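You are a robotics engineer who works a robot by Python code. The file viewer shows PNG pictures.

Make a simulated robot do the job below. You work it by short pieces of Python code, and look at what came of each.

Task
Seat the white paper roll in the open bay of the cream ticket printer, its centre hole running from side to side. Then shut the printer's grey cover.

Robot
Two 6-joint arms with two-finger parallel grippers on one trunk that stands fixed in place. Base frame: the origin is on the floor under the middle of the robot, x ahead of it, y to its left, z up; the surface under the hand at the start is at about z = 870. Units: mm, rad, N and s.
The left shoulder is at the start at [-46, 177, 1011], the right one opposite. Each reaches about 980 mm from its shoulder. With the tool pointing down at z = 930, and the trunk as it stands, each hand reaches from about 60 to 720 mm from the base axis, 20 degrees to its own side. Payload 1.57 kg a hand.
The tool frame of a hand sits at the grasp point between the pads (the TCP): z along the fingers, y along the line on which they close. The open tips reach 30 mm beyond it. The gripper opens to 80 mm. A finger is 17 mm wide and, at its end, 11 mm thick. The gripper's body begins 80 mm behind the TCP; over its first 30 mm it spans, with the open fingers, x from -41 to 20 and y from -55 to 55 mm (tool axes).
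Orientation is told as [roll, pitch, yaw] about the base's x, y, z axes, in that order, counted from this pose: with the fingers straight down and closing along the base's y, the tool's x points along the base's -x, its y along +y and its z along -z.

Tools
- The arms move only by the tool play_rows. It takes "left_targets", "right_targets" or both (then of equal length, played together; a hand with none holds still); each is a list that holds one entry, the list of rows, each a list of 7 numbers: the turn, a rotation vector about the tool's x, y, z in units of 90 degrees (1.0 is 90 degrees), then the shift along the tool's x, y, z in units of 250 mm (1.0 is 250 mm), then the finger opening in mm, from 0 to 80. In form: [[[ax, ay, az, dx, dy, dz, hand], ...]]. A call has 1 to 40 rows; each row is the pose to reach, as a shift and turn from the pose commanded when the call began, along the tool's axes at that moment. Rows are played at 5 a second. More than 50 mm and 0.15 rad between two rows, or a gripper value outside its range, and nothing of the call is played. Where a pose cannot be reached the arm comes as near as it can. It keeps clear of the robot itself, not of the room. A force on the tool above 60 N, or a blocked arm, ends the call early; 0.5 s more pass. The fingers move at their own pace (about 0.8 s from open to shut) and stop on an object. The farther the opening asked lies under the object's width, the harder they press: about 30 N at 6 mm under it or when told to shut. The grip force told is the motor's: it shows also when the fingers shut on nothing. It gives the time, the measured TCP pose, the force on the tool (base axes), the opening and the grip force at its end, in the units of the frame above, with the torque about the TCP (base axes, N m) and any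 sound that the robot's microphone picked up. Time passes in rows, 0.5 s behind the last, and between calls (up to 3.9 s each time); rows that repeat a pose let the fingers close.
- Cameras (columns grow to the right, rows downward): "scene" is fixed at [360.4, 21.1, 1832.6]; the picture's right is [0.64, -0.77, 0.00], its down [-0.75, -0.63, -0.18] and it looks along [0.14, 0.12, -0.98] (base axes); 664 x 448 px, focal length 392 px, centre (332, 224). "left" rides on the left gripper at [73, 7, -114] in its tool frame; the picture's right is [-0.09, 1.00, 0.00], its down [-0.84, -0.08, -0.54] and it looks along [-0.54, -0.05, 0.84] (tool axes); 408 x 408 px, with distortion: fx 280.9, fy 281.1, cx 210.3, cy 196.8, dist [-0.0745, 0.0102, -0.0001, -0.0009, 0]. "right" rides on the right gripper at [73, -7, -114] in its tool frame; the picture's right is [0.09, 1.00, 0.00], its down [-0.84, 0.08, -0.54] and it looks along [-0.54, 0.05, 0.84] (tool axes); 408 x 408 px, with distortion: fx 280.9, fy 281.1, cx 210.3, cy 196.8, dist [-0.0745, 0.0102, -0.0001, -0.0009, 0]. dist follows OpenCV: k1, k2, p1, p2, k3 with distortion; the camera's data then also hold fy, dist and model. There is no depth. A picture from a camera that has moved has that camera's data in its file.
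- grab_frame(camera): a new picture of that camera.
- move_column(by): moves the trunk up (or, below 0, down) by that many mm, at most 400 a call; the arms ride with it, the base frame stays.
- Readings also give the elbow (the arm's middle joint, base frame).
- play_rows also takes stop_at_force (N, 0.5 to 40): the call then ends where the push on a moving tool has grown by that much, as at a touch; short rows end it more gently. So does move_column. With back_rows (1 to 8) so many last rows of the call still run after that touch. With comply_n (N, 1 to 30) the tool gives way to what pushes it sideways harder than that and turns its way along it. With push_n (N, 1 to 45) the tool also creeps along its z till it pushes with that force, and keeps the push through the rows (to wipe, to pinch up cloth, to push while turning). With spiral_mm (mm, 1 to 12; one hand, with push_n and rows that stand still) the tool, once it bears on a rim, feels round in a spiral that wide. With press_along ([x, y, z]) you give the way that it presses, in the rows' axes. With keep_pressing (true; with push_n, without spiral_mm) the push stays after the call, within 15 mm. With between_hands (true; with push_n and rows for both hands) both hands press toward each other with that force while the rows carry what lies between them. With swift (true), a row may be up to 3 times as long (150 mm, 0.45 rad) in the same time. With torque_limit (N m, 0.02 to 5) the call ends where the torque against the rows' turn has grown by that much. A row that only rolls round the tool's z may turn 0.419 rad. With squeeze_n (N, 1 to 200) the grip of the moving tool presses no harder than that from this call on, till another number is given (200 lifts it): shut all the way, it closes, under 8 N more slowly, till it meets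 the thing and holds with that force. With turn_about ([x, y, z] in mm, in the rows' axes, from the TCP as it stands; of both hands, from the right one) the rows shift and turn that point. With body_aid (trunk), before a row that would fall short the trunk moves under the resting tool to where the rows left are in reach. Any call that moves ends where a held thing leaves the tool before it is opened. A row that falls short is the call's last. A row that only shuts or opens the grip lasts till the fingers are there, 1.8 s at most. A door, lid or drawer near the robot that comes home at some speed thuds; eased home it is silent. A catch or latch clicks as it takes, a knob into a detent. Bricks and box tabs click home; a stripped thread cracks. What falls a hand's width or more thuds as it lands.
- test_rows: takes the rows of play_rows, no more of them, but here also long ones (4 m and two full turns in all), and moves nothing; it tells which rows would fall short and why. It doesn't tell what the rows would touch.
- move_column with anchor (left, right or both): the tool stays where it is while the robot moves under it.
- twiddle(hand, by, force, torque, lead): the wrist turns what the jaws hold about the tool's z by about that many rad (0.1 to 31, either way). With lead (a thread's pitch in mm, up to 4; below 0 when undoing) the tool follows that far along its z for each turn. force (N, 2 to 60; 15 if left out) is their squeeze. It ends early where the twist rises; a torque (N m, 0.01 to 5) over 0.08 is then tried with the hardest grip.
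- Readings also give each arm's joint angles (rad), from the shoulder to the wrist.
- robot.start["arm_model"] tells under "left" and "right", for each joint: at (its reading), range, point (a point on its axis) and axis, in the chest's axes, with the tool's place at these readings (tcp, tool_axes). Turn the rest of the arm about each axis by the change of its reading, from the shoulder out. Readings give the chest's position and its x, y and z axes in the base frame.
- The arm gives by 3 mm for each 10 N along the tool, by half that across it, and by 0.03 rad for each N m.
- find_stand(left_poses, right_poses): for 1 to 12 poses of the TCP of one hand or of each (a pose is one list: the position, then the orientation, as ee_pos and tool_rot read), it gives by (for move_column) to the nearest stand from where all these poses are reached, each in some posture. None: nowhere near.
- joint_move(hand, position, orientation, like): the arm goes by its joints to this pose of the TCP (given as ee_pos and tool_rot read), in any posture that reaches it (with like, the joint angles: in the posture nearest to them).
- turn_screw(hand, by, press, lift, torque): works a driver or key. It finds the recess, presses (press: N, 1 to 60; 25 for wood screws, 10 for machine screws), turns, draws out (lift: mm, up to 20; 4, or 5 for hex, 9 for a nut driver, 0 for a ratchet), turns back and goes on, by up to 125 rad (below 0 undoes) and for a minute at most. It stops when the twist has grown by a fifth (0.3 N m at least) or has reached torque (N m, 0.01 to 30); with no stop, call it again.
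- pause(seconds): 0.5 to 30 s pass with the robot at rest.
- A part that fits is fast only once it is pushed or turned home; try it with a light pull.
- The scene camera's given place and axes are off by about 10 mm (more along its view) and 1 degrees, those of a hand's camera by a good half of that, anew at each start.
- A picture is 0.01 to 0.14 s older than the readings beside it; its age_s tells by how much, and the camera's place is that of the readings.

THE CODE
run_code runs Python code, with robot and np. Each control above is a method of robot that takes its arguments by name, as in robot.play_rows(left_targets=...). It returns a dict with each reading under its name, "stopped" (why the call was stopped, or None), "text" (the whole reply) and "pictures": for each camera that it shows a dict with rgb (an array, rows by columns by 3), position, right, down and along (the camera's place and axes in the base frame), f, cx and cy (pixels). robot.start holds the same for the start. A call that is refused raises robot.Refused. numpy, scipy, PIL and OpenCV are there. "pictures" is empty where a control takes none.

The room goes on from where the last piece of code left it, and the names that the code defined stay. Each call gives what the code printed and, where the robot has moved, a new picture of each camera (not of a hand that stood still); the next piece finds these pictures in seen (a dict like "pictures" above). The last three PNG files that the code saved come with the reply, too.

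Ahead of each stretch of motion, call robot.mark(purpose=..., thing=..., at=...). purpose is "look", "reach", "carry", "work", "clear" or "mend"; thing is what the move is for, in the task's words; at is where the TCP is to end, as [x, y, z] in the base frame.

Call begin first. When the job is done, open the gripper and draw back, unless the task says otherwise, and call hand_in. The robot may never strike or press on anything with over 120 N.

Request:
begin()

```text
The code runs in /workdir/runs/start0.
t: 0.0
left_ee_pos: [532.9, 259.1, 1212.5]
left_tool_rot: [0.0, 0.001, 0.0]
left_contact_force: [0.9, 0.1, 0.1]
left_wrist_torque: [0.0, 0.02, 0.0]
left_gripper_width: 79.9
left_finger_force: 0.1
left_joint angles: [0.155, 0.553, 0.0, 0.899, 0.019, 1.447, -0.157]
left_elbow: [167.1, 206.6, 1278.6]
right_ee_pos: [393.9, -127.7, 1202.4]
right_tool_rot: [0.0, 0.0, 0.0]
right_contact_force: [0.2, 0.1, -0.1]
right_wrist_torque: [0.02, -0.01, -0.03]
right_gripper_width: 80.0
right_finger_force: 0.1
right_joint angles: [-0.127, -0.016, 0.0, 1.183, -0.016, 1.447, 0.127]
right_elbow: [-8.3, -175.5, 1353.0]
trunk travel left (down, up): [-292.0, 36.0]
chest position: [-74.8, 0.6, 1014.7]
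chest axes: [[0.9922, 0.0, -0.1245], [0.0, 1.0, 0.0], [0.1245, 0.0, 0.9922]]
at 0 s; pictures: scene, right, left
```

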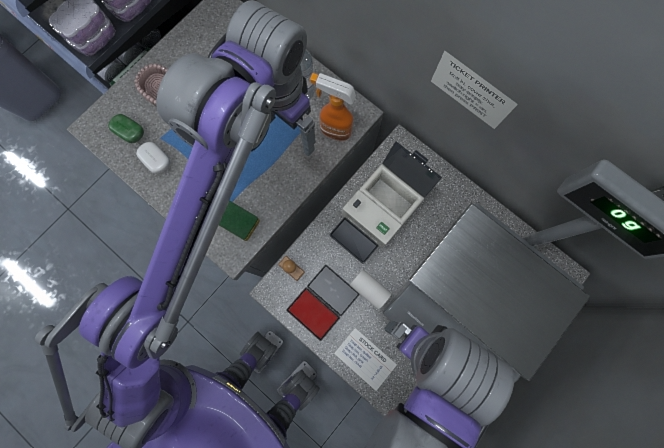

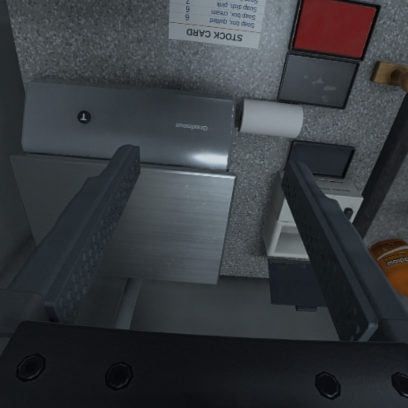

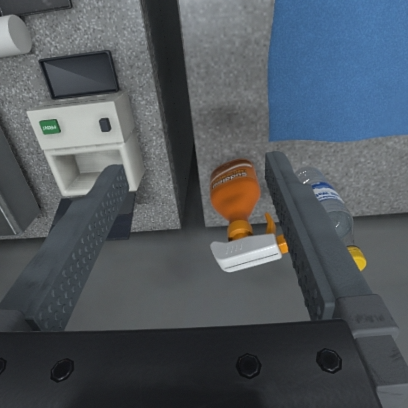

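```python
import cv2, json
from PIL import Image
S=robot.start
print(S.keys())
for k,p in S['pictures'].items():
    print(k,{a:(b if a!='rgb' else b.shape) for a,b in p.items()})
print(S['arm_model'])
def crop(p,x0,y0,x1,y1,s,name):
    im=Image.fromarray(np.asarray(p['rgb']).astype(np.uint8)).crop((x0,y0,x1,y1)).resize(((x1-x0)*s,(y1-y0)*s),Image.BICUBIC)
    im.save(name)
P0=S['pictures']
crop(P0['scene'],300,125,480,325,5,'a.png')
crop(P0['right'],220,70,400,330,4,'b.png')
crop(P0['left'],0,0,180,260,4,'c.png')
```

```text
dict_keys(['stopped', 'text', 't', 'left_ee_pos', 'left_tool_rot', 'left_contact_force', 'left_wrist_torque', 'left_gripper_width', 'left_finger_force', 'left_joint angles', 'left_elbow', 'right_ee_pos', 'right_tool_rot', 'right_contact_force', 'right_wrist_torque', 'right_gripper_width', 'right_finger_force', 'right_joint angles', 'right_elbow', 'trunk travel left (down, up)', 'chest position', 'chest axes', 'pictures', 'arm_model'])
scene {'position': array([ 360.4,   21.1, 1832.6]), 'right': array([ 0.6415, -0.7671,  0.    ]), 'down': array([-0.7544, -0.6309, -0.1811]), 'along': array([ 0.1389,  0.1162, -0.9835]), 'f': 392.2, 'cx': 332.0, 'cy': 224.0, 'age_s': 0.021, 'rgb': (448, 664, 3)}
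right {'position': array([ 320.8, -134.9, 1318. ]), 'right': array([-0.0921,  0.9957,  0.0011]), 'down': array([0.8368, 0.0769, 0.5421]), 'along': array([ 0.5397,  0.0509, -0.8403]), 'f': 280.9, 'cx': 210.3, 'cy': 196.8, 'fy': 281.1, 'dist': array([-0.0745,  0.0102, -0.0001, -0.0009,  0.    ]), 'model': 'radial', 'age_s': 0.021, 'rgb': (408, 408, 3)}
left {'position': array([ 460.1,  265.9, 1326.2]), 'right': array([ 9.120e-02,  9.959e-01, -2.000e-04]), 'down': array([ 0.8376, -0.0765,  0.541 ]), 'along': array([ 0.5387, -0.0495, -0.841 ]), 'f': 280.9, 'cx': 210.3, 'cy': 196.8, 'fy': 281.1, 'dist': array([-0.0745,  0.0102, -0.0001, -0.0009,  0.    ]), 'model': 'radial', 'age_s': 0.028, 'rgb': (408, 408, 3)}
{'left': {'at': [0.15603, 0.55397, 0.0, 0.89937, 0.01955, 1.4474, -0.15708], 'range': [[-2.25147, 2.25147], [-0.90757, 1.46608], [0.0, 0.0], [0.48869, 2.9147], [-2.86234, 2.86234], [-2.00713, 2.00713], [-3.00197, 3.00197]], 'point': [[30.0, 176.6, -161.9], [30.0, 176.6, 0.0], [83.5, 185.0, 87.6], [208.3, 204.6, 291.9], [453.4, 243.1, 489.0], [552.1, 258.7, 489.0], [560.2, 258.7, 424.5]], 'axis': [[0.0, 0.0, 1.0], [0.0, 0.0, 0.0], [0.0, 0.0, 0.0], [0.0, 0.0, 0.0], [-0.9879, -0.1554, 0.0], [-0.1553, 0.9877, -0.0195], [-0.1246, 0.0001, 0.9922]], 'slides': [False, False, False, False, False, False, False], 'tcp': [579.5, 258.7, 270.7], 'tool_axes': [[-0.9922, 0.0, -0.1246], [0.0, 1.0, -0.0001], [0.1246, -0.0001, -0.9922]]}, 'right': {'at': [-0.12723, -0.01588, 0.0, 1.18333, -0.01571, 1.4467, 0.12793], 'range': [[-2.25147, 2.25147], [-0.90757, 1.46608], [0.0, 0.0], [0.48869, 2.9147], [-2.86234, 2.86234], [-2.00713, 2.00713], [-3.00197, 3.00197]], 'point': [[30.0, -176.6, -161.9], [30.0, -176.6, 0.0], [28.4, -176.8, 102.9], [24.6, -177.3, 343.2], [315.5, -140.1, 462.8], [414.7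, -127.4, 462.8], [422.9, -127.4, 398.3]], 'axis': [[0.0, 0.0, -1.0], [0.0, 0.0, 0.0], [0.0, 0.0, 0.0], [0.0, 0.0, 0.0], [0.9919, 0.1268, 0.0], [-0.1268, 0.9918, -0.0157], [0.1248, 0.0002, -0.9922]], 'slides': [False, False, False, False, False, False, False], 'tcp': [442.2, -127.3, 244.6], 'tool_axes': [[-0.9922, -0.0002, -0.1248], [-0.0002, 1.0, 0.0002], [0.1248, 0.0002, -0.9922]]}}
at 0 s; pictures: a.png, b.png, c.png
```

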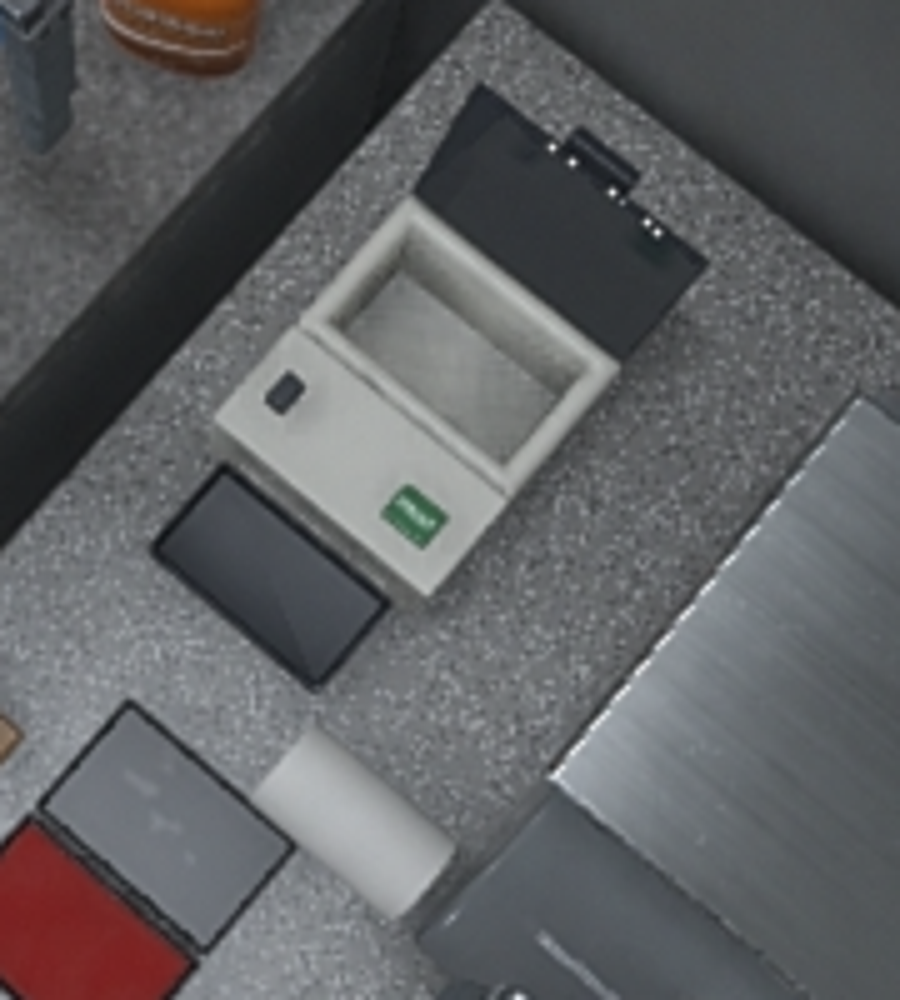

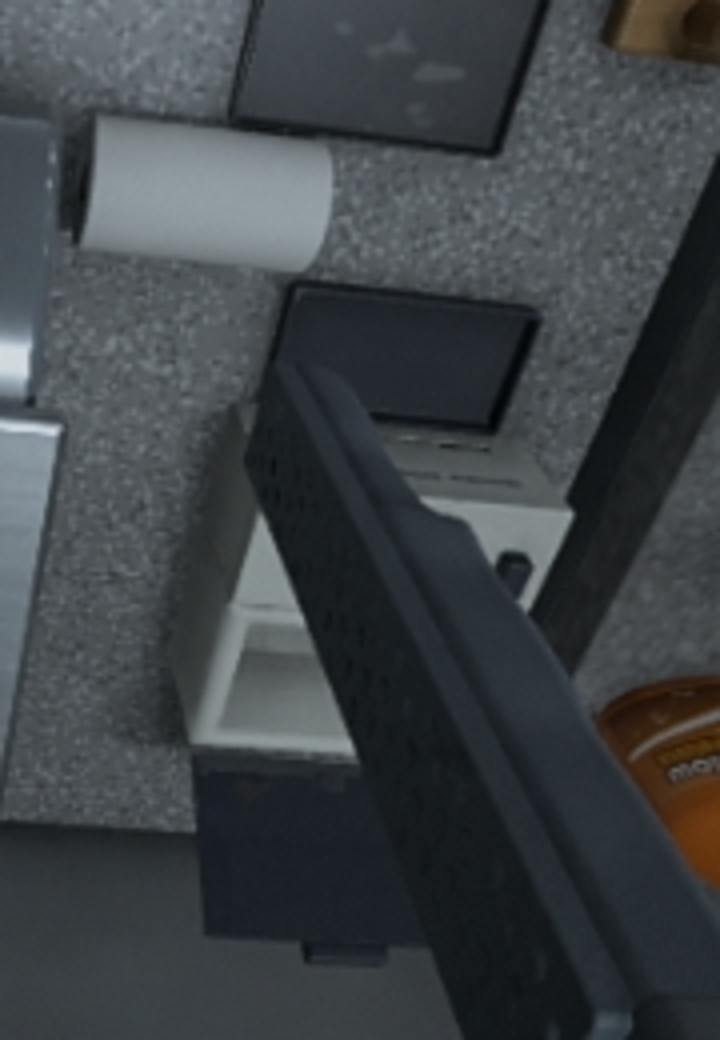

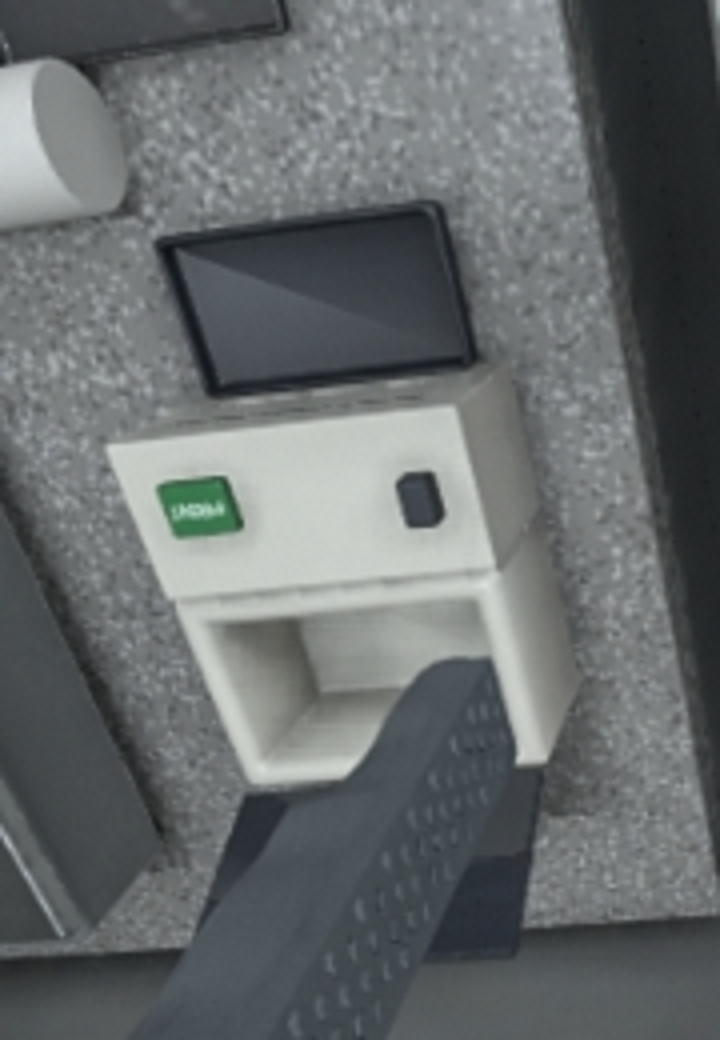

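```python
from scipy.spatial.transform import Rotation as Rot
from scipy.optimize import least_squares
np.set_printoptions(precision=2,suppress=True,linewidth=160)
def Kof(p): return np.array([[p['f'],0,p['cx']],[0,p.get('fy',p['f']),p['cy']],[0,0,1.]])
def Dof(p): return np.array(p.get('dist',np.zeros(5)),float)
def Rc(p): return np.array([p['right'],p['down'],p['along']]).T
def ray(p,uv):
    n=cv2.undistortPoints(np.array([[uv]],float),Kof(p),Dof(p))[0,0]
    d=Rc(p)@np.array([n[0],n[1],1]); return np.array(p['position'],float),d/np.linalg.norm(d)
def proj(p,X):
    X=np.atleast_2d(np.array(X,float)); c=(X-p['position'])@Rc(p)
    return cv2.projectPoints(c,np.zeros(3),np.zeros(3),Kof(p),Dof(p))[0][:,0]
def onz(p,uv,z):
    o,d=ray(p,uv); return o+d*(z-o[2])/d[2]
def tri(obs):
    A=np.zeros((3,3));b=np.zeros(3);rs=[ray(p,uv) for p,uv in obs]
    for o,d in rs:
        M=np.eye(3)-np.outer(d,d);A+=M;b+=M@o
    X=np.linalg.solve(A,b)
    return X,[round(float(np.linalg.norm(np.cross(X-o,d))),1) for o,d in rs]
s=lambda u,v:(P0['scene'],(300+u/5-.5,125+v/5-.5))
r=lambda u,v:(P0['right'],(220+u/4-.5,70+v/4-.5))
l=lambda u,v:(P0['left'],(u/4-.5,v/4-.5))
F={'FL':[s(217,417),r(573,512),l(456,405)],'FR':[s(428,595),l(108,444)],'BR':[s(620,367),r(192,742),l(250,783)],'BL':[s(413,197),l(545,765)],
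'MR':[s(506,490),l(175,600),r(228,603)],'ML':[s(300,325),l(497,570)],'CL':[s(481,84),l(517,958)],'CR':[s(709,264),r(205,935)],
'tray_fl':[s(226,463),r(497,432),l(478,365)],'tray_nl':[s(151,548),r(541,310),l(440,201)],'tray_nr':[s(316,691),r(290,283),l(156,241)],'tray_fr':[s(391,602),l(211,398)],
'green':[s(415,516),l(197,508)],'sw':[s(285,391),l(416,500),r(515,570)],'tabR':[s(640,170),r(305,962)],'tabL':[s(582,126),r(385,966)],'pad':[s(129,701),r(498,154),l(287,30)]}
for k,v in F.items():
    print(k,*tri(v), tri([o for o in v if o[0] is not P0['scene']]) if len(v)==3 else '')
for uv in [(312,728),(253,797),(398,917),(455,853)]: print(onz(*s(*uv),892))
for uv in [(97,116),(80,246),(305,272),(325,140)]: print(onz(*r(*uv),892))
crop(P0['scene'],420,40,530,140,8,'a.png')
crop(P0['scene'],335,255,405,320,12,'b.png')
crop(P0['scene'],370,130,450,210,12,'c.png')
```

```text
FL [534.81 130.21 950.76] [4.8, 0.9, 3.9] (array([537.72, 130.47, 949.83]), [1.3, 1.3])
FR [533.35   4.24 947.5 ] [5.0, 5.0] 
BR [673.21   3.18 948.43] [4.3, 0.8, 3.8] (array([677.04,   3.49, 946.8 ]), [1.0, 1.0])
BL [673.   128.23 954.17] [3.5, 3.5] 
MR [594.18   4.55 946.54] [5.1, 3.1, 2.8] (array([597.73,   2.88, 944.57]), [0.5, 0.5])
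ML [592.41 129.44 951.67] [4.1, 4.1] 
CL [ 703.78  128.47 1032.45] [3.2, 3.2] 
CR [ 700.34    1.13 1032.12] [1.5, 1.5] 
tray_fl [532.18 120.64 891.8 ] [5.8, 0.7, 5.3] (array([535.64, 121.63, 890.64]), [2.1, 2.1])
tray_nl [475.9  121.12 889.11] [5.0, 0.6, 4.9] (array([478.58, 121.5 , 888.64]), [2.4, 2.4])
tray_nr [475.02  13.84 888.88] [6.7, 0.8, 6.0] (array([478.6 ,  12.99, 887.67]), [2.6, 2.6])
tray_fr [531.2   14.69 891.83] [6.4, 6.4] 
green [556.7   31.79 954.98] [5.2, 5.2] 
sw [561.83 112.18 958.28] [4.0, 4.8, 1.2] (array([564.37, 111.75, 957.23]), [2.8, 2.8])
tabR [ 715.64   48.45 1031.58] [2.3, 2.3] 
tabL [ 713.25   80.62 1034.67] [0.9, 0.9] 
pad [415.24  81.85 885.52] [7.9, 1.5, 7.3] (array([419.31,  82.37, 885.54]), [3.4, 3.4])
[453.2    5.71 892.  ]
[409.97   6.63 892.  ]
[410.6  -80.93 892.  ]
[450.93 -83.1  892.  ]
[416.98 -75.58 892.  ]
[467.48 -74.64 892.  ]
[469.23  17.04 892.  ]
[416.87  11.72 892.  ]
at 0 s; pictures: a.png, b.png, c.png
```

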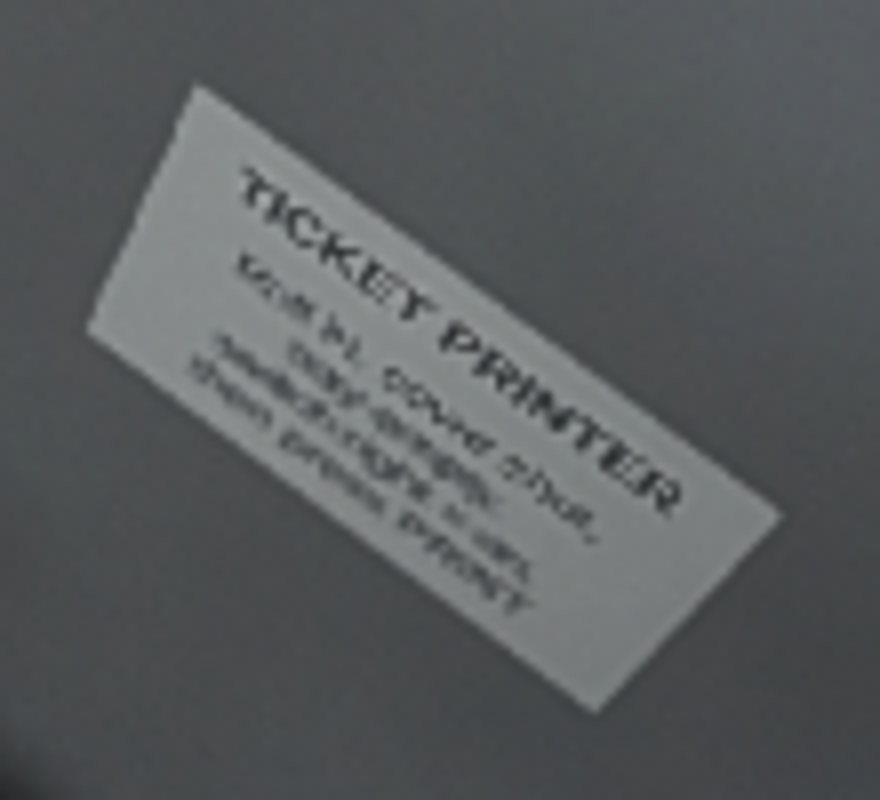

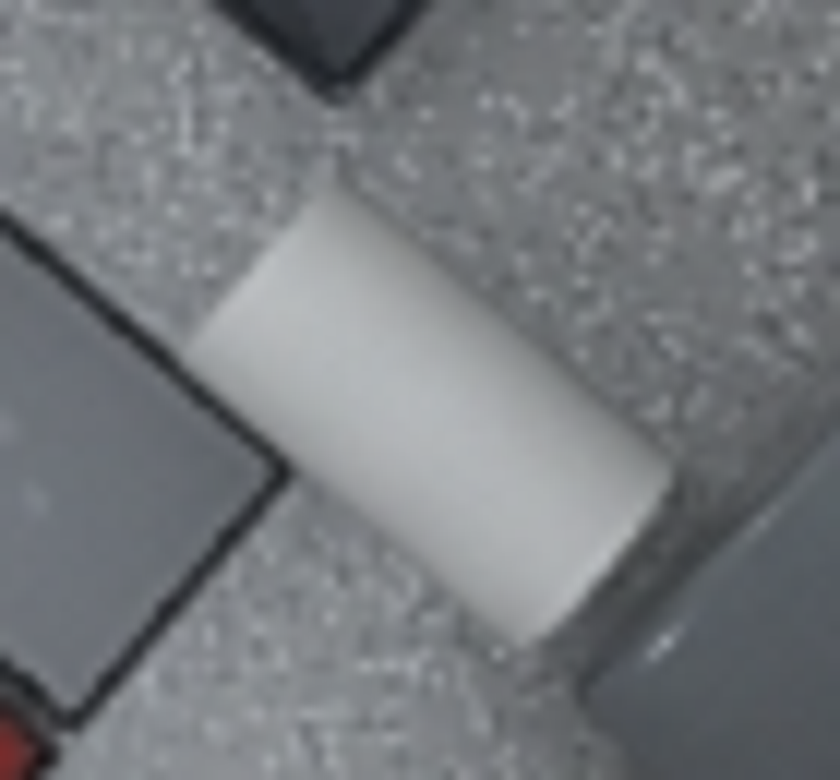

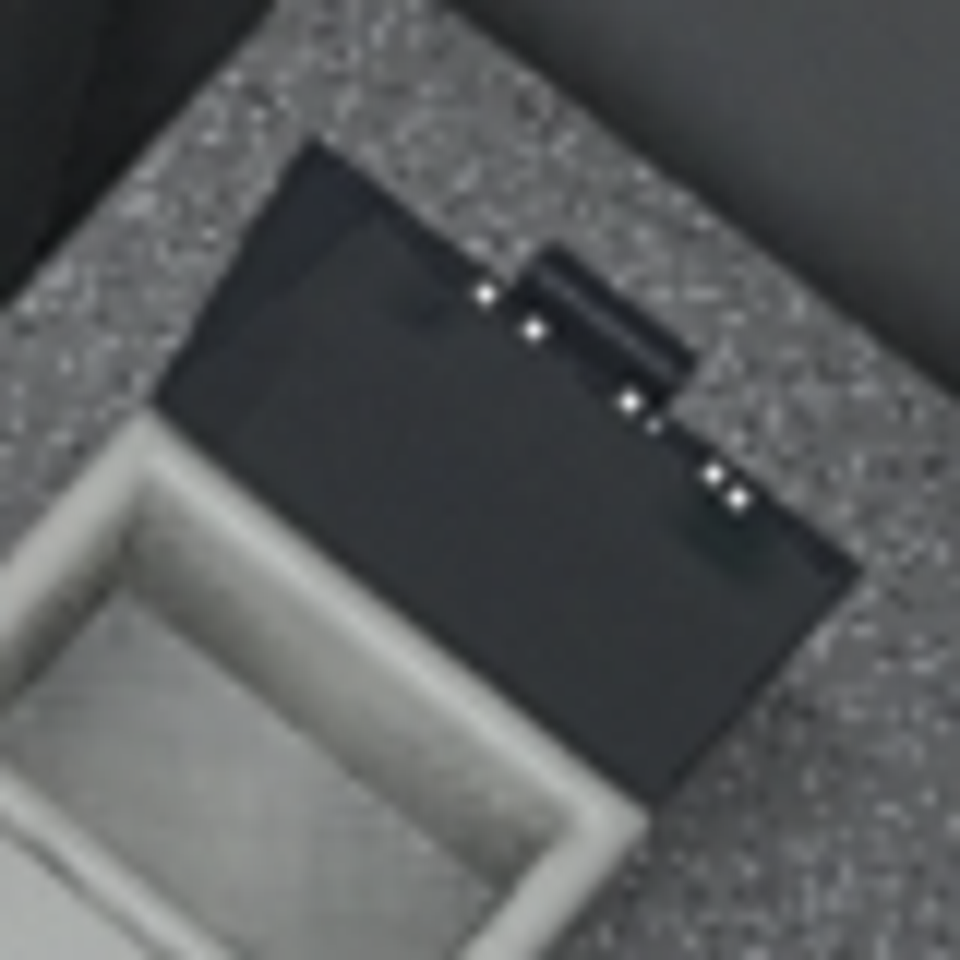

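```python
def avg(cam,n=6):
    fs=[robot.grab_frame(camera=cam)['pictures'][cam] for i in range(n)]
    p=dict(fs[-1]); p['rgb']=np.mean([np.asarray(f['rgb'],float) for f in fs],0); return p
A0={c:avg(c) for c in ['scene','left','right']}
def crop(p,x0,y0,x1,y1,s,name,g=1.0,pts=None,lines=None):
    a=np.asarray(p['rgb'],np.float32)[y0:y1,x0:x1]
    a=cv2.resize(a,None,fx=s,fy=s,interpolation=cv2.INTER_CUBIC)
    a=np.ascontiguousarray((255*np.clip(a/255,0,1)**g).astype(np.uint8))
    T=lambda X:((proj(p,X)+.5-[x0,y0])*s)
    if pts is not None:
        for q in T(pts): cv2.circle(a,tuple(int(round(v)) for v in q),3,(255,0,0),-1)
    if lines is not None:
        for L in lines: cv2.polylines(a,[np.round(T(L)).astype(np.int32)],False,(255,0,0),1,cv2.LINE_AA)
    Image.fromarray(a).save(name)
crop(A0['left'],20,85,160,245,7,'a.png')
crop(A0['right'],225,80,325,160,10,'b.png',.8)
crop(A0['scene'],335,135,450,250,9,'c.png',.8)
```

```text
at 0 s; pictures: a.png, b.png, c.png
```

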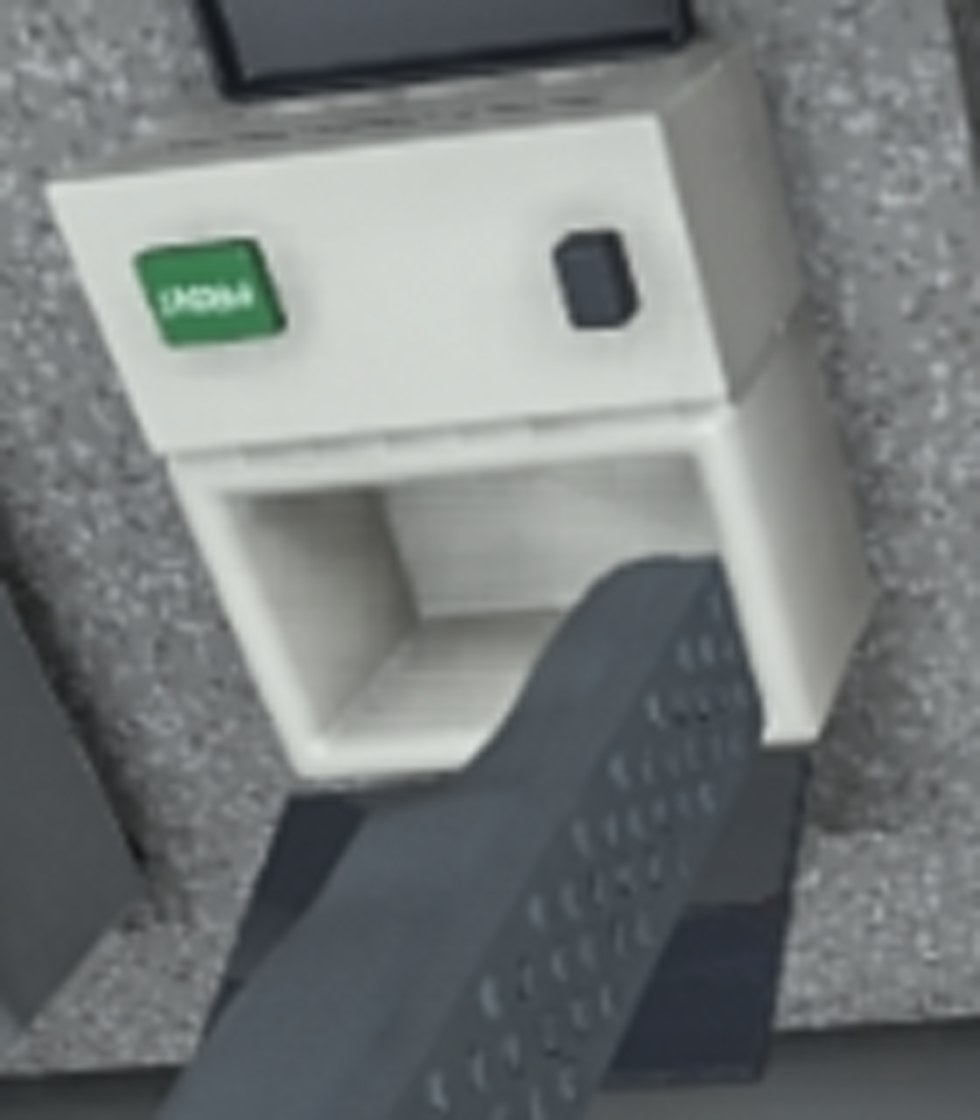

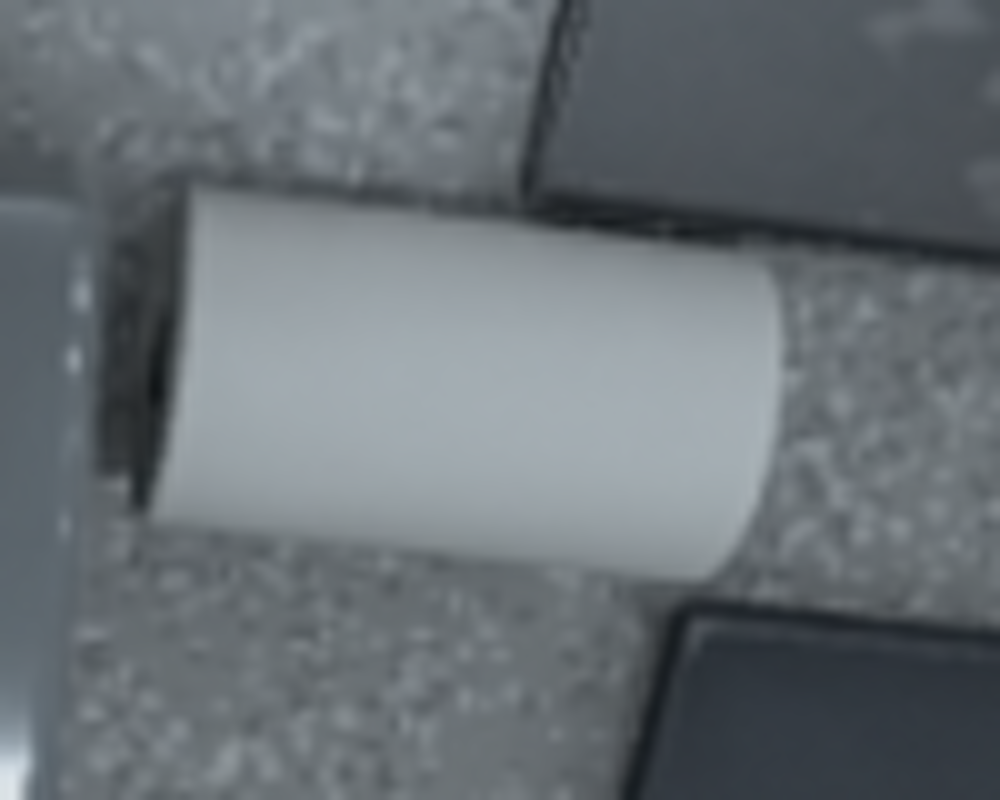

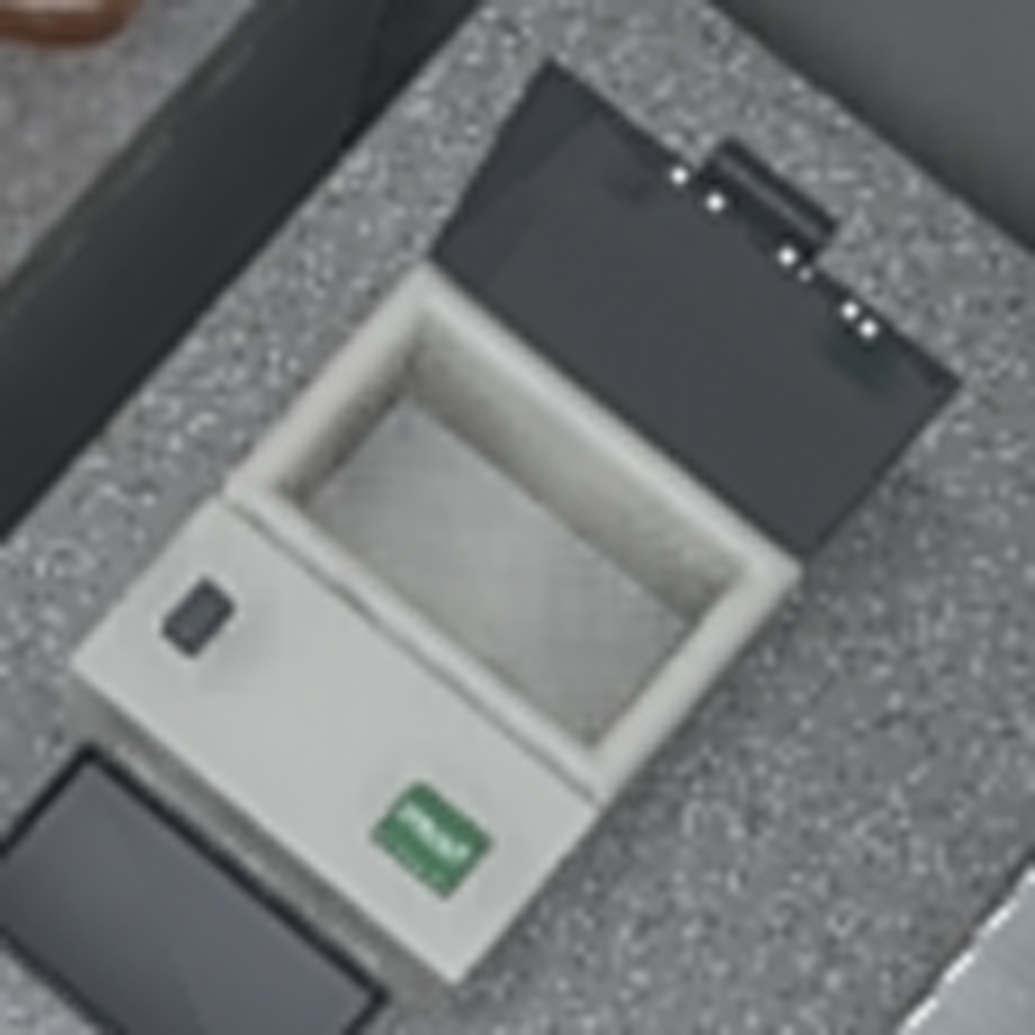

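```python
crop(A0['left'],0,0,70,70,12,'d.png')
crop(A0['right'],255,160,375,320,7,'e.png',.6)
crop(A0['scene'],240,100,664,448,3,'f.png',.8)
```

```text
at 0 s; pictures: d.png, e.png, f.png
```

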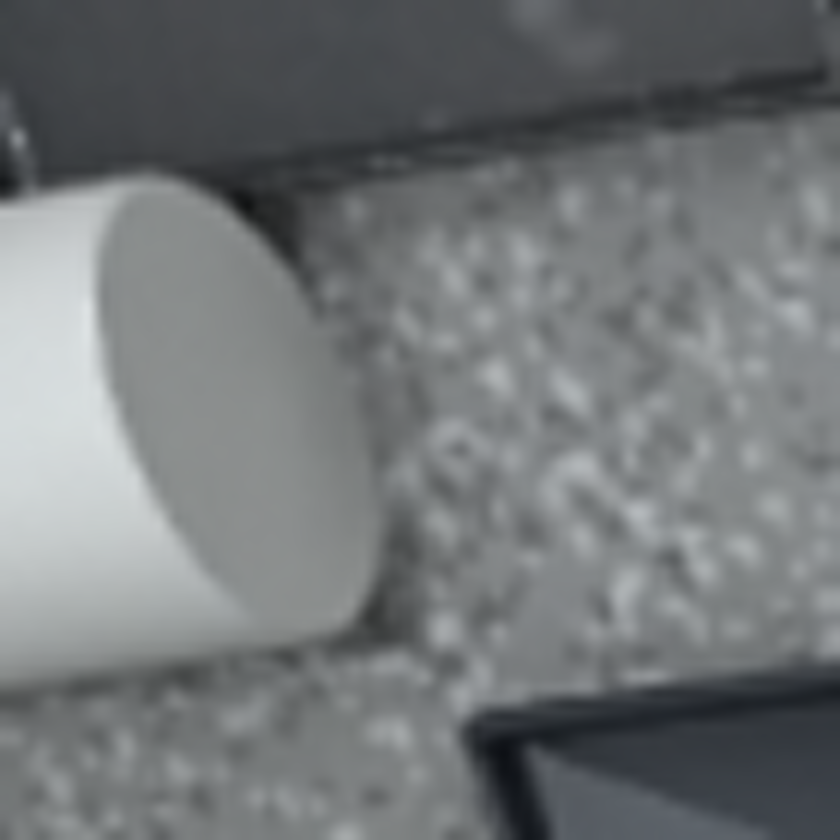

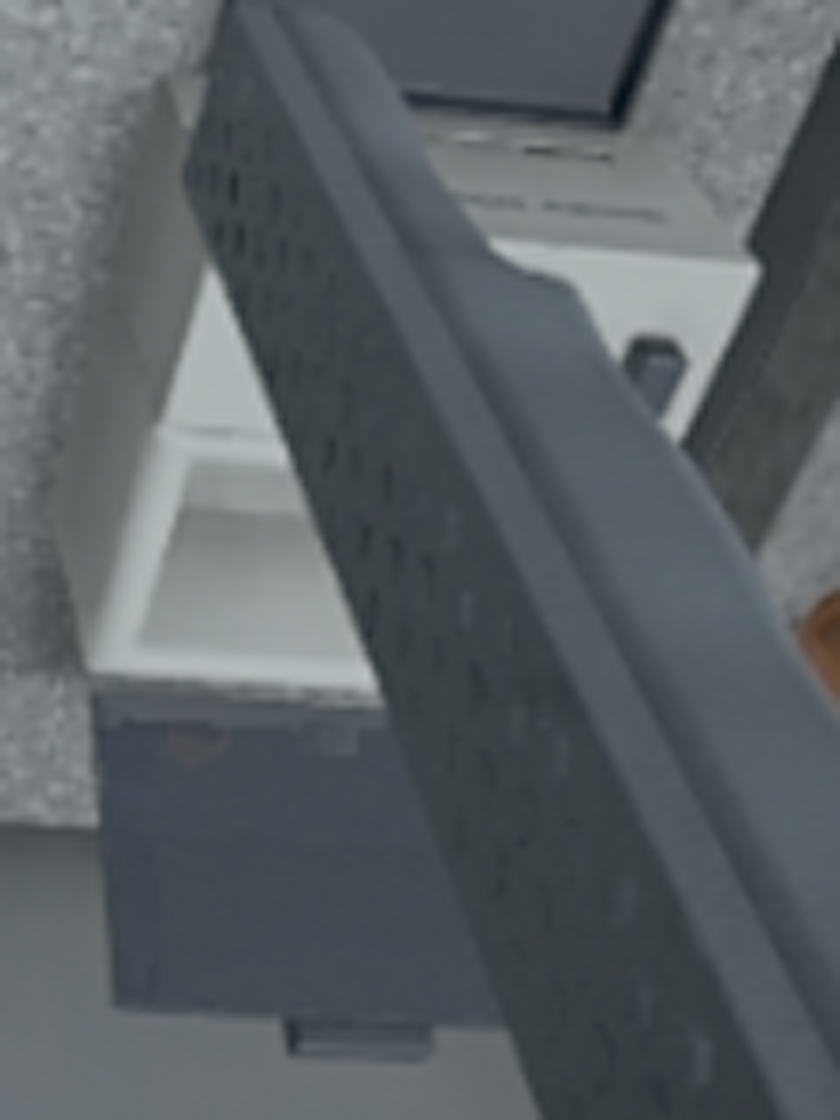

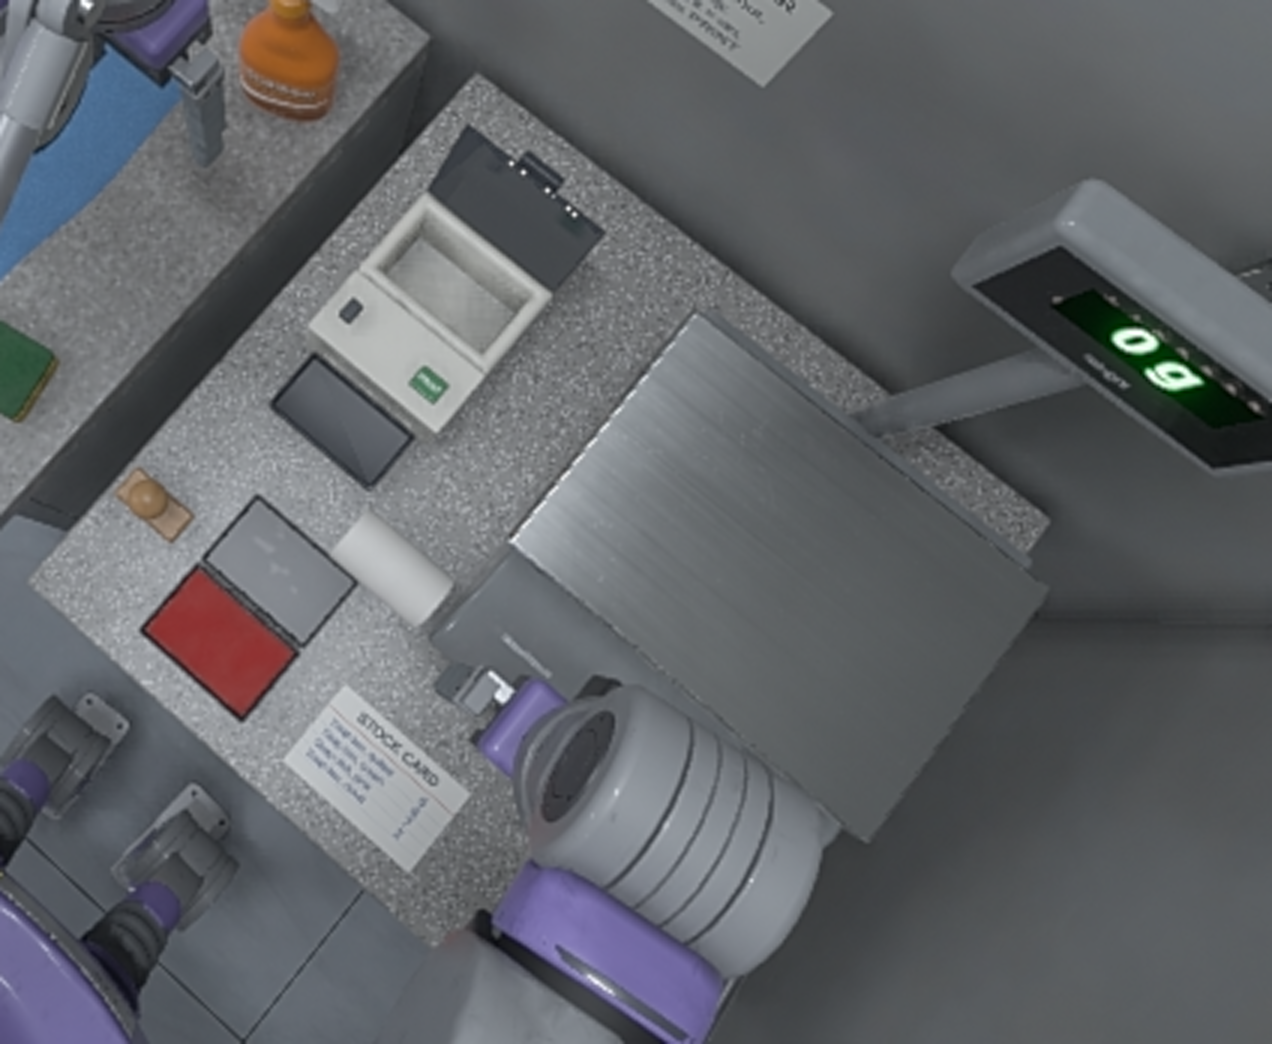

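```python
def cp(x0,y0,sc): return lambda u,v:np.array([x0+u/sc-.5,y0+v/sc-.5])
la,sc_,re_,rb,ld=cp(20,85,7),cp(335,135,9),cp(255,160,7),cp(225,80,10),cp(0,0,12)
s5,r4,l4,s12,s3=cp(300,125,5),cp(220,70,4),cp(0,0,4),cp(335,255,12),cp(240,100,3)
def adj(p,c):
    q=dict(p); R=Rc(p)
    q['position']=np.array(p['position'])+R@c[:3]
    R2=R@Rot.from_rotvec(c[3:]).as_matrix()
    q['right'],q['down'],q['along']=R2.T
    return q
names=dict(x0=537,yc=66,yaw=0,W=126,L1=60,L2=80,zt=948,t=8,zf=885,cx=165,cz=1032,z0=870,rx=441,ry=-33,ryaw=0,rr=23,rl=86)
def model(m):
    h=m['W']/2;a=m['L1'];b=a+m['L2'];t=m['t'];zt=m['zt']
    d=dict(FL=(0,h,zt),FR=(0,-h,zt),ML=(a,h,zt),MR=(a,-h,zt),BL=(b,h,zt),BR=(b,-h,zt),iBR=(b-t,-h+t,zt),iBL=(b-t,h-t,zt),iFR=(a+t,-h+t,zt),iFL=(a+t,h-t,zt),
      fBR=(b-t,-h+t,m['zf']),fBL=(b-t,h-t,m['zf']),fFR=(a+t,-h+t,m['zf']),fFL=(a+t,h-t,m['zf']),gFL=(0,h,m['z0']),gFR=(0,-h,m['z0']),gBL=(b,h,m['z0']),gBR=(b,-h,m['z0']),CL=(m['cx'],h,m['cz']),CR=(m['cx'],-h,m['cz']))
    R=Rot.from_euler('z',m['yaw']).as_matrix()
    return {k:R@np.array(v,float)+[m['x0'],m['yc'],0] for k,v in d.items()}
OB=[]
def add(view,f,**k):
    for n,uv in k.items(): OB.append((view,n,f(*uv)))
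V={'s':('scene',A0['scene']),'l':('left',A0['left']),'r':('right',A0['right'])}
add('l',la,FR=(48,184),FL=(660,114),MR=(160,455),ML=(730,401),BR=(300,780),BL=(817,742),fBR=(418,617),iBR=(322,742),iFR=(215,495),iFL=(703,452),gFL=(745,35),gBL=(878,598),CL=(765,1082))
add('s',sc_,FL=(70,663),FR=(456,985),MR=(598,805),ML=(220,495),BR=(805,572),BL=(425,257),fBL=(402,393),iBL=(428,305),iBR=(757,572),iFR=(595,760),iFL=(270,492),CL=(550,60),CR=(963,381))
add('r',re_,FL=(762,262),MR=(160,432),BR=(88,672),iBR=(135,648),iFR=(190,457),CR=(113,1008),gFR=(168,80),gBR=(57,490))
add('s',s5,t1=(226,463),t2=(151,548),t3=(316,691),t4=(391,602),p1=(129,701),p2=(296,850))
add('r',r4,t1=(497,432),t2=(541,310),t3=(290,283),p1=(498,154),p2=(229,122))
add('l',l4,t2=(440,201),t3=(156,241),t4=(211,398),p1=(281,27))
free={'t1':[535,121,890],'t2':[478,121,888],'t3':[478,13,888],'t4':[535,13,888],'p1':[419,82,885],'p2':[419,-20,885]}
RO=[('l',1,ld(*u)) for u in [(150,178),(97,270),(120,420),(180,535),(260,620),(340,632),(383,520),(350,370),(300,275),(230,205)]]
RO+=[('r',1,rb(*u)) for u in [(762,258),(785,350),(770,460),(740,540),(705,581)]]+[('r',-1,rb(*u)) for u in [(192,188),(187,320),(170,440),(152,520)]]
RO+=[('s',1,s12(*u)) for u in [(185,355),(255,265),(328,180)]]+[('s',-1,s12(*u)) for u in [(675,475),(610,560),(528,642)]]
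SIL=[('r',rb(*u)) for u in [(200,187),(500,217),(750,254),(160,522),(450,555),(690,581)]]+[('l',ld(*u)) for u in [(10,203),(10,688)]]+[('s',s12(*u)) for u in [(500,322),(360,505)]]
def solve(verbose=True):
    ks=list(names);fk=list(free);cams=['scene','left','right']
    x0=np.r_[[names[k] for k in ks],np.ravel([free[k] for k in fk]),np.zeros(18)]
    def un(x):
        m=dict(zip(ks,x));n=len(ks);f=dict(zip(fk,x[n:n+3*len(fk)].reshape(-1,3)));c=dict(zip(cams,x[-18:].reshape(3,6)));return m,f,c
    def res(x):
        m,f,c=un(x);Pm={**model(m),**f};VV={k:adj(p,c[n]) for k,(n,p) in V.items()};o=[]
        for v,n,uv in OB: o+=list((proj(VV[v],Pm[n])[0]-uv)/(1.2 if n[0]=='g' else .5))
        ax=np.array([-np.sin(m['ryaw']),np.cos(m['ryaw']),0]);C=np.array([m['rx'],m['ry'],m['z0']+m['rr']]);e1=np.cross(ax,[0,0,1])
        th=np.linspace(0,2*np.pi,91)[:,None]
        for v,sg,uv in RO:
            q=proj(VV[v],C+sg*m['rl']/2*ax+m['rr']*(np.cos(th)*e1+np.sin(th)*np.array([0,0,1])))
            a,b=q[:-1],q[1:];tt=np.clip(((uv-a)*(b-a)).sum(1)/((b-a)**2).sum(1),0,1)
            o.append(np.linalg.norm(a+tt[:,None]*(b-a)-uv,axis=1).min()/.5)
        for v,uv in SIL:
            oo,d=ray(VV[v],uv);n=np.cross(d,ax);n/=np.linalg.norm(n)
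            o.append((abs(n@(C-oo))-m['rr'])/np.linalg.norm(C-oo)*VV[v]['f']/.5)
        for n in cams:
            k=1 if n=='scene' else .55
            o+=list(c[n][:3]/(np.array([7,7,12])*k))+list(c[n][3:]/(0.012*k))
        o.append((m['z0']-870)/4)
        return np.array(o)
    sol=least_squares(res,x0,loss='soft_l1',x_scale='jac',max_nfev=60)
    m,f,c=un(sol.x);sd=np.sqrt(np.diag(np.linalg.pinv(sol.jac.T@sol.jac)))
    if verbose:
        print({k:(round(float(m[k]),3),round(float(e),2)) for k,e in zip(ks,sd)});print(f);print({k:np.r_[v[:3],np.degrees(v[3:])] for k,v in c.items()},np.std(sol.fun))
    return m,f,c
M,FP,CC=solve()
print(model(M))
sA=adj(A0['scene'],CC['scene']);rA=adj(A0['right'],CC['right']);lA=adj(A0['left'],CC['left'])
print('scale plate near-left',tri([(sA,s3(509,541)),(rA,r4(63,424))]))
print('scale plate far-left',tri([(sA,s3(697,312)),(rA,(217,284))]))
print('scale front-left',tri([(sA,s3(429,636)),(rA,r4(52,122))]))
print('counter back',onz(sA,s3(478,73),M['z0']),onz(sA,s3(1050,520),M['z0']))
```

```text
{'x0': (539.916, 3.94), 'yc': (65.246, 3.69), 'yaw': (-0.011, 0.01), 'W': (127.917, 1.3), 'L1': (60.082, 0.83), 'L2': (83.295, 1.05), 'zt': (941.721, 3.72), 't': (9.373, 0.39), 'zf': (878.857, 4.58), 'cx': (174.992, 2.07), 'cz': (1023.228, 3.7), 'z0': (871.201, 3.9), 'rx': (443.508, 3.97), 'ry': (-38.332, 3.68), 'ryaw': (-0.013, 0.01), 'rr': (24.497, 0.31), 'rl': (86.758, 0.98)}
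{'t1': array([537.93, 118.14, 884.63]), 't2': array([481.09, 119.93, 879.74]), 't3': array([480.46,  10.37, 881.02]), 't4': array([538.02,  12.36, 885.33]), 'p1': array([419.68,  79.35, 879.52]), 'p2': array([417.75, -29.27, 883.82])}
{'scene': array([ 5.82,  0.23,  3.19,  0.4 ,  0.19, -0.28]), 'left': array([ 2.16,  0.18, -2.67, -0.05,  0.06,  0.12]), 'right': array([-0.81, -1.65,  2.74, -0.3 , -0.49, -0.17])} 0.6727195193711676
{'FL': array([540.6 , 129.2 , 941.72]), 'FR': array([539.23,   1.29, 941.72]), 'ML': array([600.68, 128.56, 941.72]), 'MR': array([599.31,   0.65, 941.72]), 'BL': array([683.97, 127.67, 941.72]), 'BR': array([682.6 ,  -0.24, 941.72]), 'iBR': array([673.33,   9.23, 941.72]), 'iBL': array([674.5 , 118.39, 941.72]), 'iFR': array([608.78,   9.92, 941.72]), 'iFL': array([609.95, 119.09, 941.72]), 'fBR': array([673.33,   9.23, 878.86]), 'fBL': array([674.5 , 118.39, 878.86]), 'fFR': array([608.78,   9.92, 878.86]), 'fFL': array([609.95, 119.09, 878.86]), 'gFL': array([540.6, 129.2, 871.2]), 'gFR': array([539.23,   1.29, 871.2 ]), 'gBL': array([683.97, 127.67, 871.2 ]), 'gBR': array([682.6 ,  -0.24, 871.2 ]), 'CL': array([ 715.58,  127.33, 1023.23]), 'CR': array([ 714.21,   -0.58, 1023.23])}
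scale plate near-left (array([505.66, -87.09, 972.1 ]), [0.3, 0.3])
scale plate far-left (array([729.37, -89.43, 975.91]), [0.3, 0.3])
scale front-left (array([422.25, -95.73, 890.16]), [1.4, 1.4])
counter back [824.   170.57 871.2 ] [ 819.3  -425.18  871.2 ]
at 0 s; pictures: none, as the robot has not moved
```

```python
R0=np.diag([-1.,1,-1])
def Rtool(rpy): return Rot.from_euler('xyz',rpy).as_matrix()@R0
def rpy_of(R): return Rot.from_matrix(R@R0.T).as_euler('xyz')
def ori(yaw,lean=0): # lean>0: fingers point toward +x
    return Rot.from_euler('y',-np.radians(lean)).as_matrix()@Rtool([0,0,np.radians(yaw)])
def pose(p,R): return [float(v) for v in list(p)+list(rpy_of(R))]
CMD={h:(np.array(S[h+'_ee_pos'],float),Rtool(S[h+'_tool_rot'])) for h in ['left','right']}
def row(h,p,R,g):
    p0,Rr=CMD[h]
    return [float(v) for v in list(Rot.from_matrix(Rr.T@R).as_rotvec()/(np.pi/2))+list(Rr.T@(np.array(p)-p0)/250)+[g]]
for h in ['right','left']:
  for yaw in [90,-90]:
    for nm,p,ln in [('roll',(443,-42,920),0),('bay',(641,64,972),0),('bay6',(641,64,972),6),('above',(641,64,1020),10),('cover25',(700,64,1040),25),('cover35',(700,64,1060),35)]:
        t=robot.test_rows(**{h+'_targets':[[row(h,p,ori(yaw,ln),60)]]})
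        f=robot.find_stand(**{h+'_poses':[pose(p,ori(yaw,ln))]})
        print(h,yaw,nm,t['text'].replace('\n',' | '),'||',f['text'].replace('\n',' | '))
# finger profile in tool frame
pR,RR=CMD['right']
for uv in [(232,0),(275,3),(320,12),(360,45),(420,135),(490,245),(570,280),(680,450),(760,570),(185,180)]:
    o,d=ray(A0['right'],re_(*uv));o=RR.T@(o-pR);d=RR.T@d
    print(uv,o+d*(8.5-o[0])/d[0],o+d*(40-o[1])/d[1])
```

```text
right 90 roll every row is in reach || by: 0.0
right 90 bay every row is in reach || by: None
right 90 bay6 every row is in reach || by: None
right 90 above every row is in reach || by: None
right 90 cover25 every row is in reach || by: None
right 90 cover35 every row is in reach || by: 0.0
right -90 roll every row is in reach || by: 0.0
right -90 bay every row is in reach || by: None
right -90 bay6 every row is in reach || by: None
right -90 above every row is in reach || by: None
right -90 cover25 every row is in reach || by: None
right -90 cover35 every row is in reach || by: 0.0
left 90 roll every row is in reach || by: 0.0
left 90 bay every row is in reach || by: 0.0
left 90 bay6 every row is in reach || by: 0.0
left 90 above every row is in reach || by: 0.0
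left 90 cover25 every row is in reach || by: 0.0
left 90 cover35 every row is in reach || by: 0.0
left -90 roll every row is in reach || by: 0.0
left -90 bay every row is in reach || by: 0.0
left -90 bay6 every row is in reach || by: 0.0
left -90 above every row is in reach || by: 0.0
left -90 cover25 every row is in reach || by: 0.0
left -90 cover35 every row is in reach || by: 0.0
(232, 0) [ 8.5  43.69 30.93] [13.19 40.   20.3 ]
(275, 3) [ 8.5  47.4  31.12] [17.25 40.   11.24]
(320, 12) [ 8.5  50.98 30.15] [20.69 40.    2.65]
(360, 45) [ 8.5  52.69 24.44] [22.19 40.   -5.24]
(420, 135) [ 8.5  52.92  9.76] [ 22.38  40.   -17.17]
(490, 245) [ 8.5  52.93 -5.37] [ 22.39  40.   -29.08]
(570, 280) [ 8.5  57.18 -9.06] [ 25.74  40.   -37.49]
(680, 450) [  8.5   56.93 -27.14] [ 25.55  40.   -50.49]
(760, 570) [  8.5   56.98 -37.59] [ 25.59  40.   -58.23]
(185, 180) [ 8.5  32.96  0.05] [-2.83 40.   20.34]
at 0 s; pictures: scene
```

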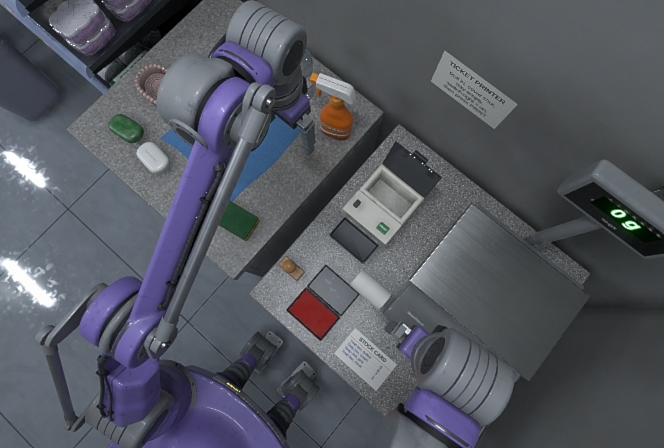

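```python
from scipy.spatial.transform import Slerp
from math import comb
def ori(yaw,lean=0,side=0): # lean>0: fingers toward +x; side>0: wrist toward +y
    return Rot.from_euler('z',np.radians(yaw+90)).as_matrix()@Rot.from_euler('y',-np.radians(lean)).as_matrix()@Rot.from_euler('x',-np.radians(side)).as_matrix()@Rtool([0,0,-np.pi/2])
def ease(n,a=.3):
    t=(np.arange(n)+.5)/n;v=np.minimum(1,np.minimum(t,1-t)/a);return np.cumsum(v)/v.sum()
def bez(cps,Ra,Rb,ga,gb,n,a=.3):
    cps=np.array(cps,float);k=len(cps)-1;u=np.linspace(0,1,400)[:,None]
    c=sum(comb(k,i)*u**i*(1-u)**(k-i)*cps[i] for i in range(k+1))
    L=np.r_[0,np.cumsum(np.linalg.norm(np.diff(c,axis=0),axis=1))];L/=L[-1]
    sl=Slerp([0,1],Rot.from_matrix([Ra,Rb]))
    return [(np.array([np.interp(e,L,c[:,j]) for j in range(3)]),sl(min(e,1)).as_matrix(),ga+(gb-ga)*min(e,1)) for e in ease(n,a)]
def test(path,h='left'): return robot.test_rows(**{h+'_targets':[[row(h,*w) for w in path]]})['text']
def play(path,h='left',**kw):
    global last
    last=robot.play_rows(**{h+'_targets':[[row(h,*w) for w in path]]},**kw)
    CMD[h]=(np.array(path[-1][0],float),path[-1][1]) if not last['stopped'] else (np.array(last[h+'_ee_pos'],float),Rtool(last[h+'_tool_rot']))
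    print(last['text']);print('aim',path[-1][0],np.round(rpy_of(path[-1][1]),3).tolist());return last
Rg=ori(-90.7,0,12);print(Rg)
C=np.array([443.5,-41,895.7]);G=C-26*Rg[:,2];PG=G-55*Rg[:,2]
p0,Ra=CMD['left']
path=bez([p0,PG-90*Rg[:,2],PG],Ra,Rg,80,70,16,.25)
t=test(path+[(G,Rg,70)]);print(t)
if 'every row' in t:
    robot.mark(purpose='reach',thing='white paper roll',at=G.tolist())
    play(path)
```

```text
[[ 0.01  1.   -0.  ]
 [ 0.98 -0.01 -0.21]
 [-0.21 -0.   -0.98]]
every row is in reach
t: 3.6
left_ee_pos: [444.1, -24.3, 974.3]
left_tool_rot: [-0.001, -0.208, -1.583]
left_contact_force: [0.0, 0.8, 0.7]
left_wrist_torque: [0.01, -0.04, -0.01]
left_gripper_width: 70.3
left_finger_force: 0.1
left_joint angles: [-0.323, 0.258, 0.0, 1.873, 0.162, 1.393, -1.288]
left_elbow: [77.7, 146.4, 1330.5]
right_ee_pos: [394.0, -127.8, 1202.4]
right_tool_rot: [0.0, 0.0, 0.0]
right_contact_force: [0.4, -0.9, 0.5]
right_wrist_torque: [0.04, 0.03, 0.0]
right_gripper_width: 80.0
right_finger_force: 0.0
right_joint angles: [-0.127, -0.016, 0.0, 1.183, -0.016, 1.447, 0.127]
right_elbow: [-8.3, -175.5, 1353.0]
left joints allow a turn about the tool's z of: [1.571, -4.189]
trunk travel left (down, up): [-292.0, 36.0]
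chest position: [-74.7, 0.6, 1014.7]
chest axes: [[0.9922, 0.0, -0.1245], [0.0, 1.0, 0.0], [0.1245, 0.0, 0.9922]]
aim [443.71 -24.16 974.93] [0.0, -0.209, -1.583]
at 4 s; pictures: scene, left
```

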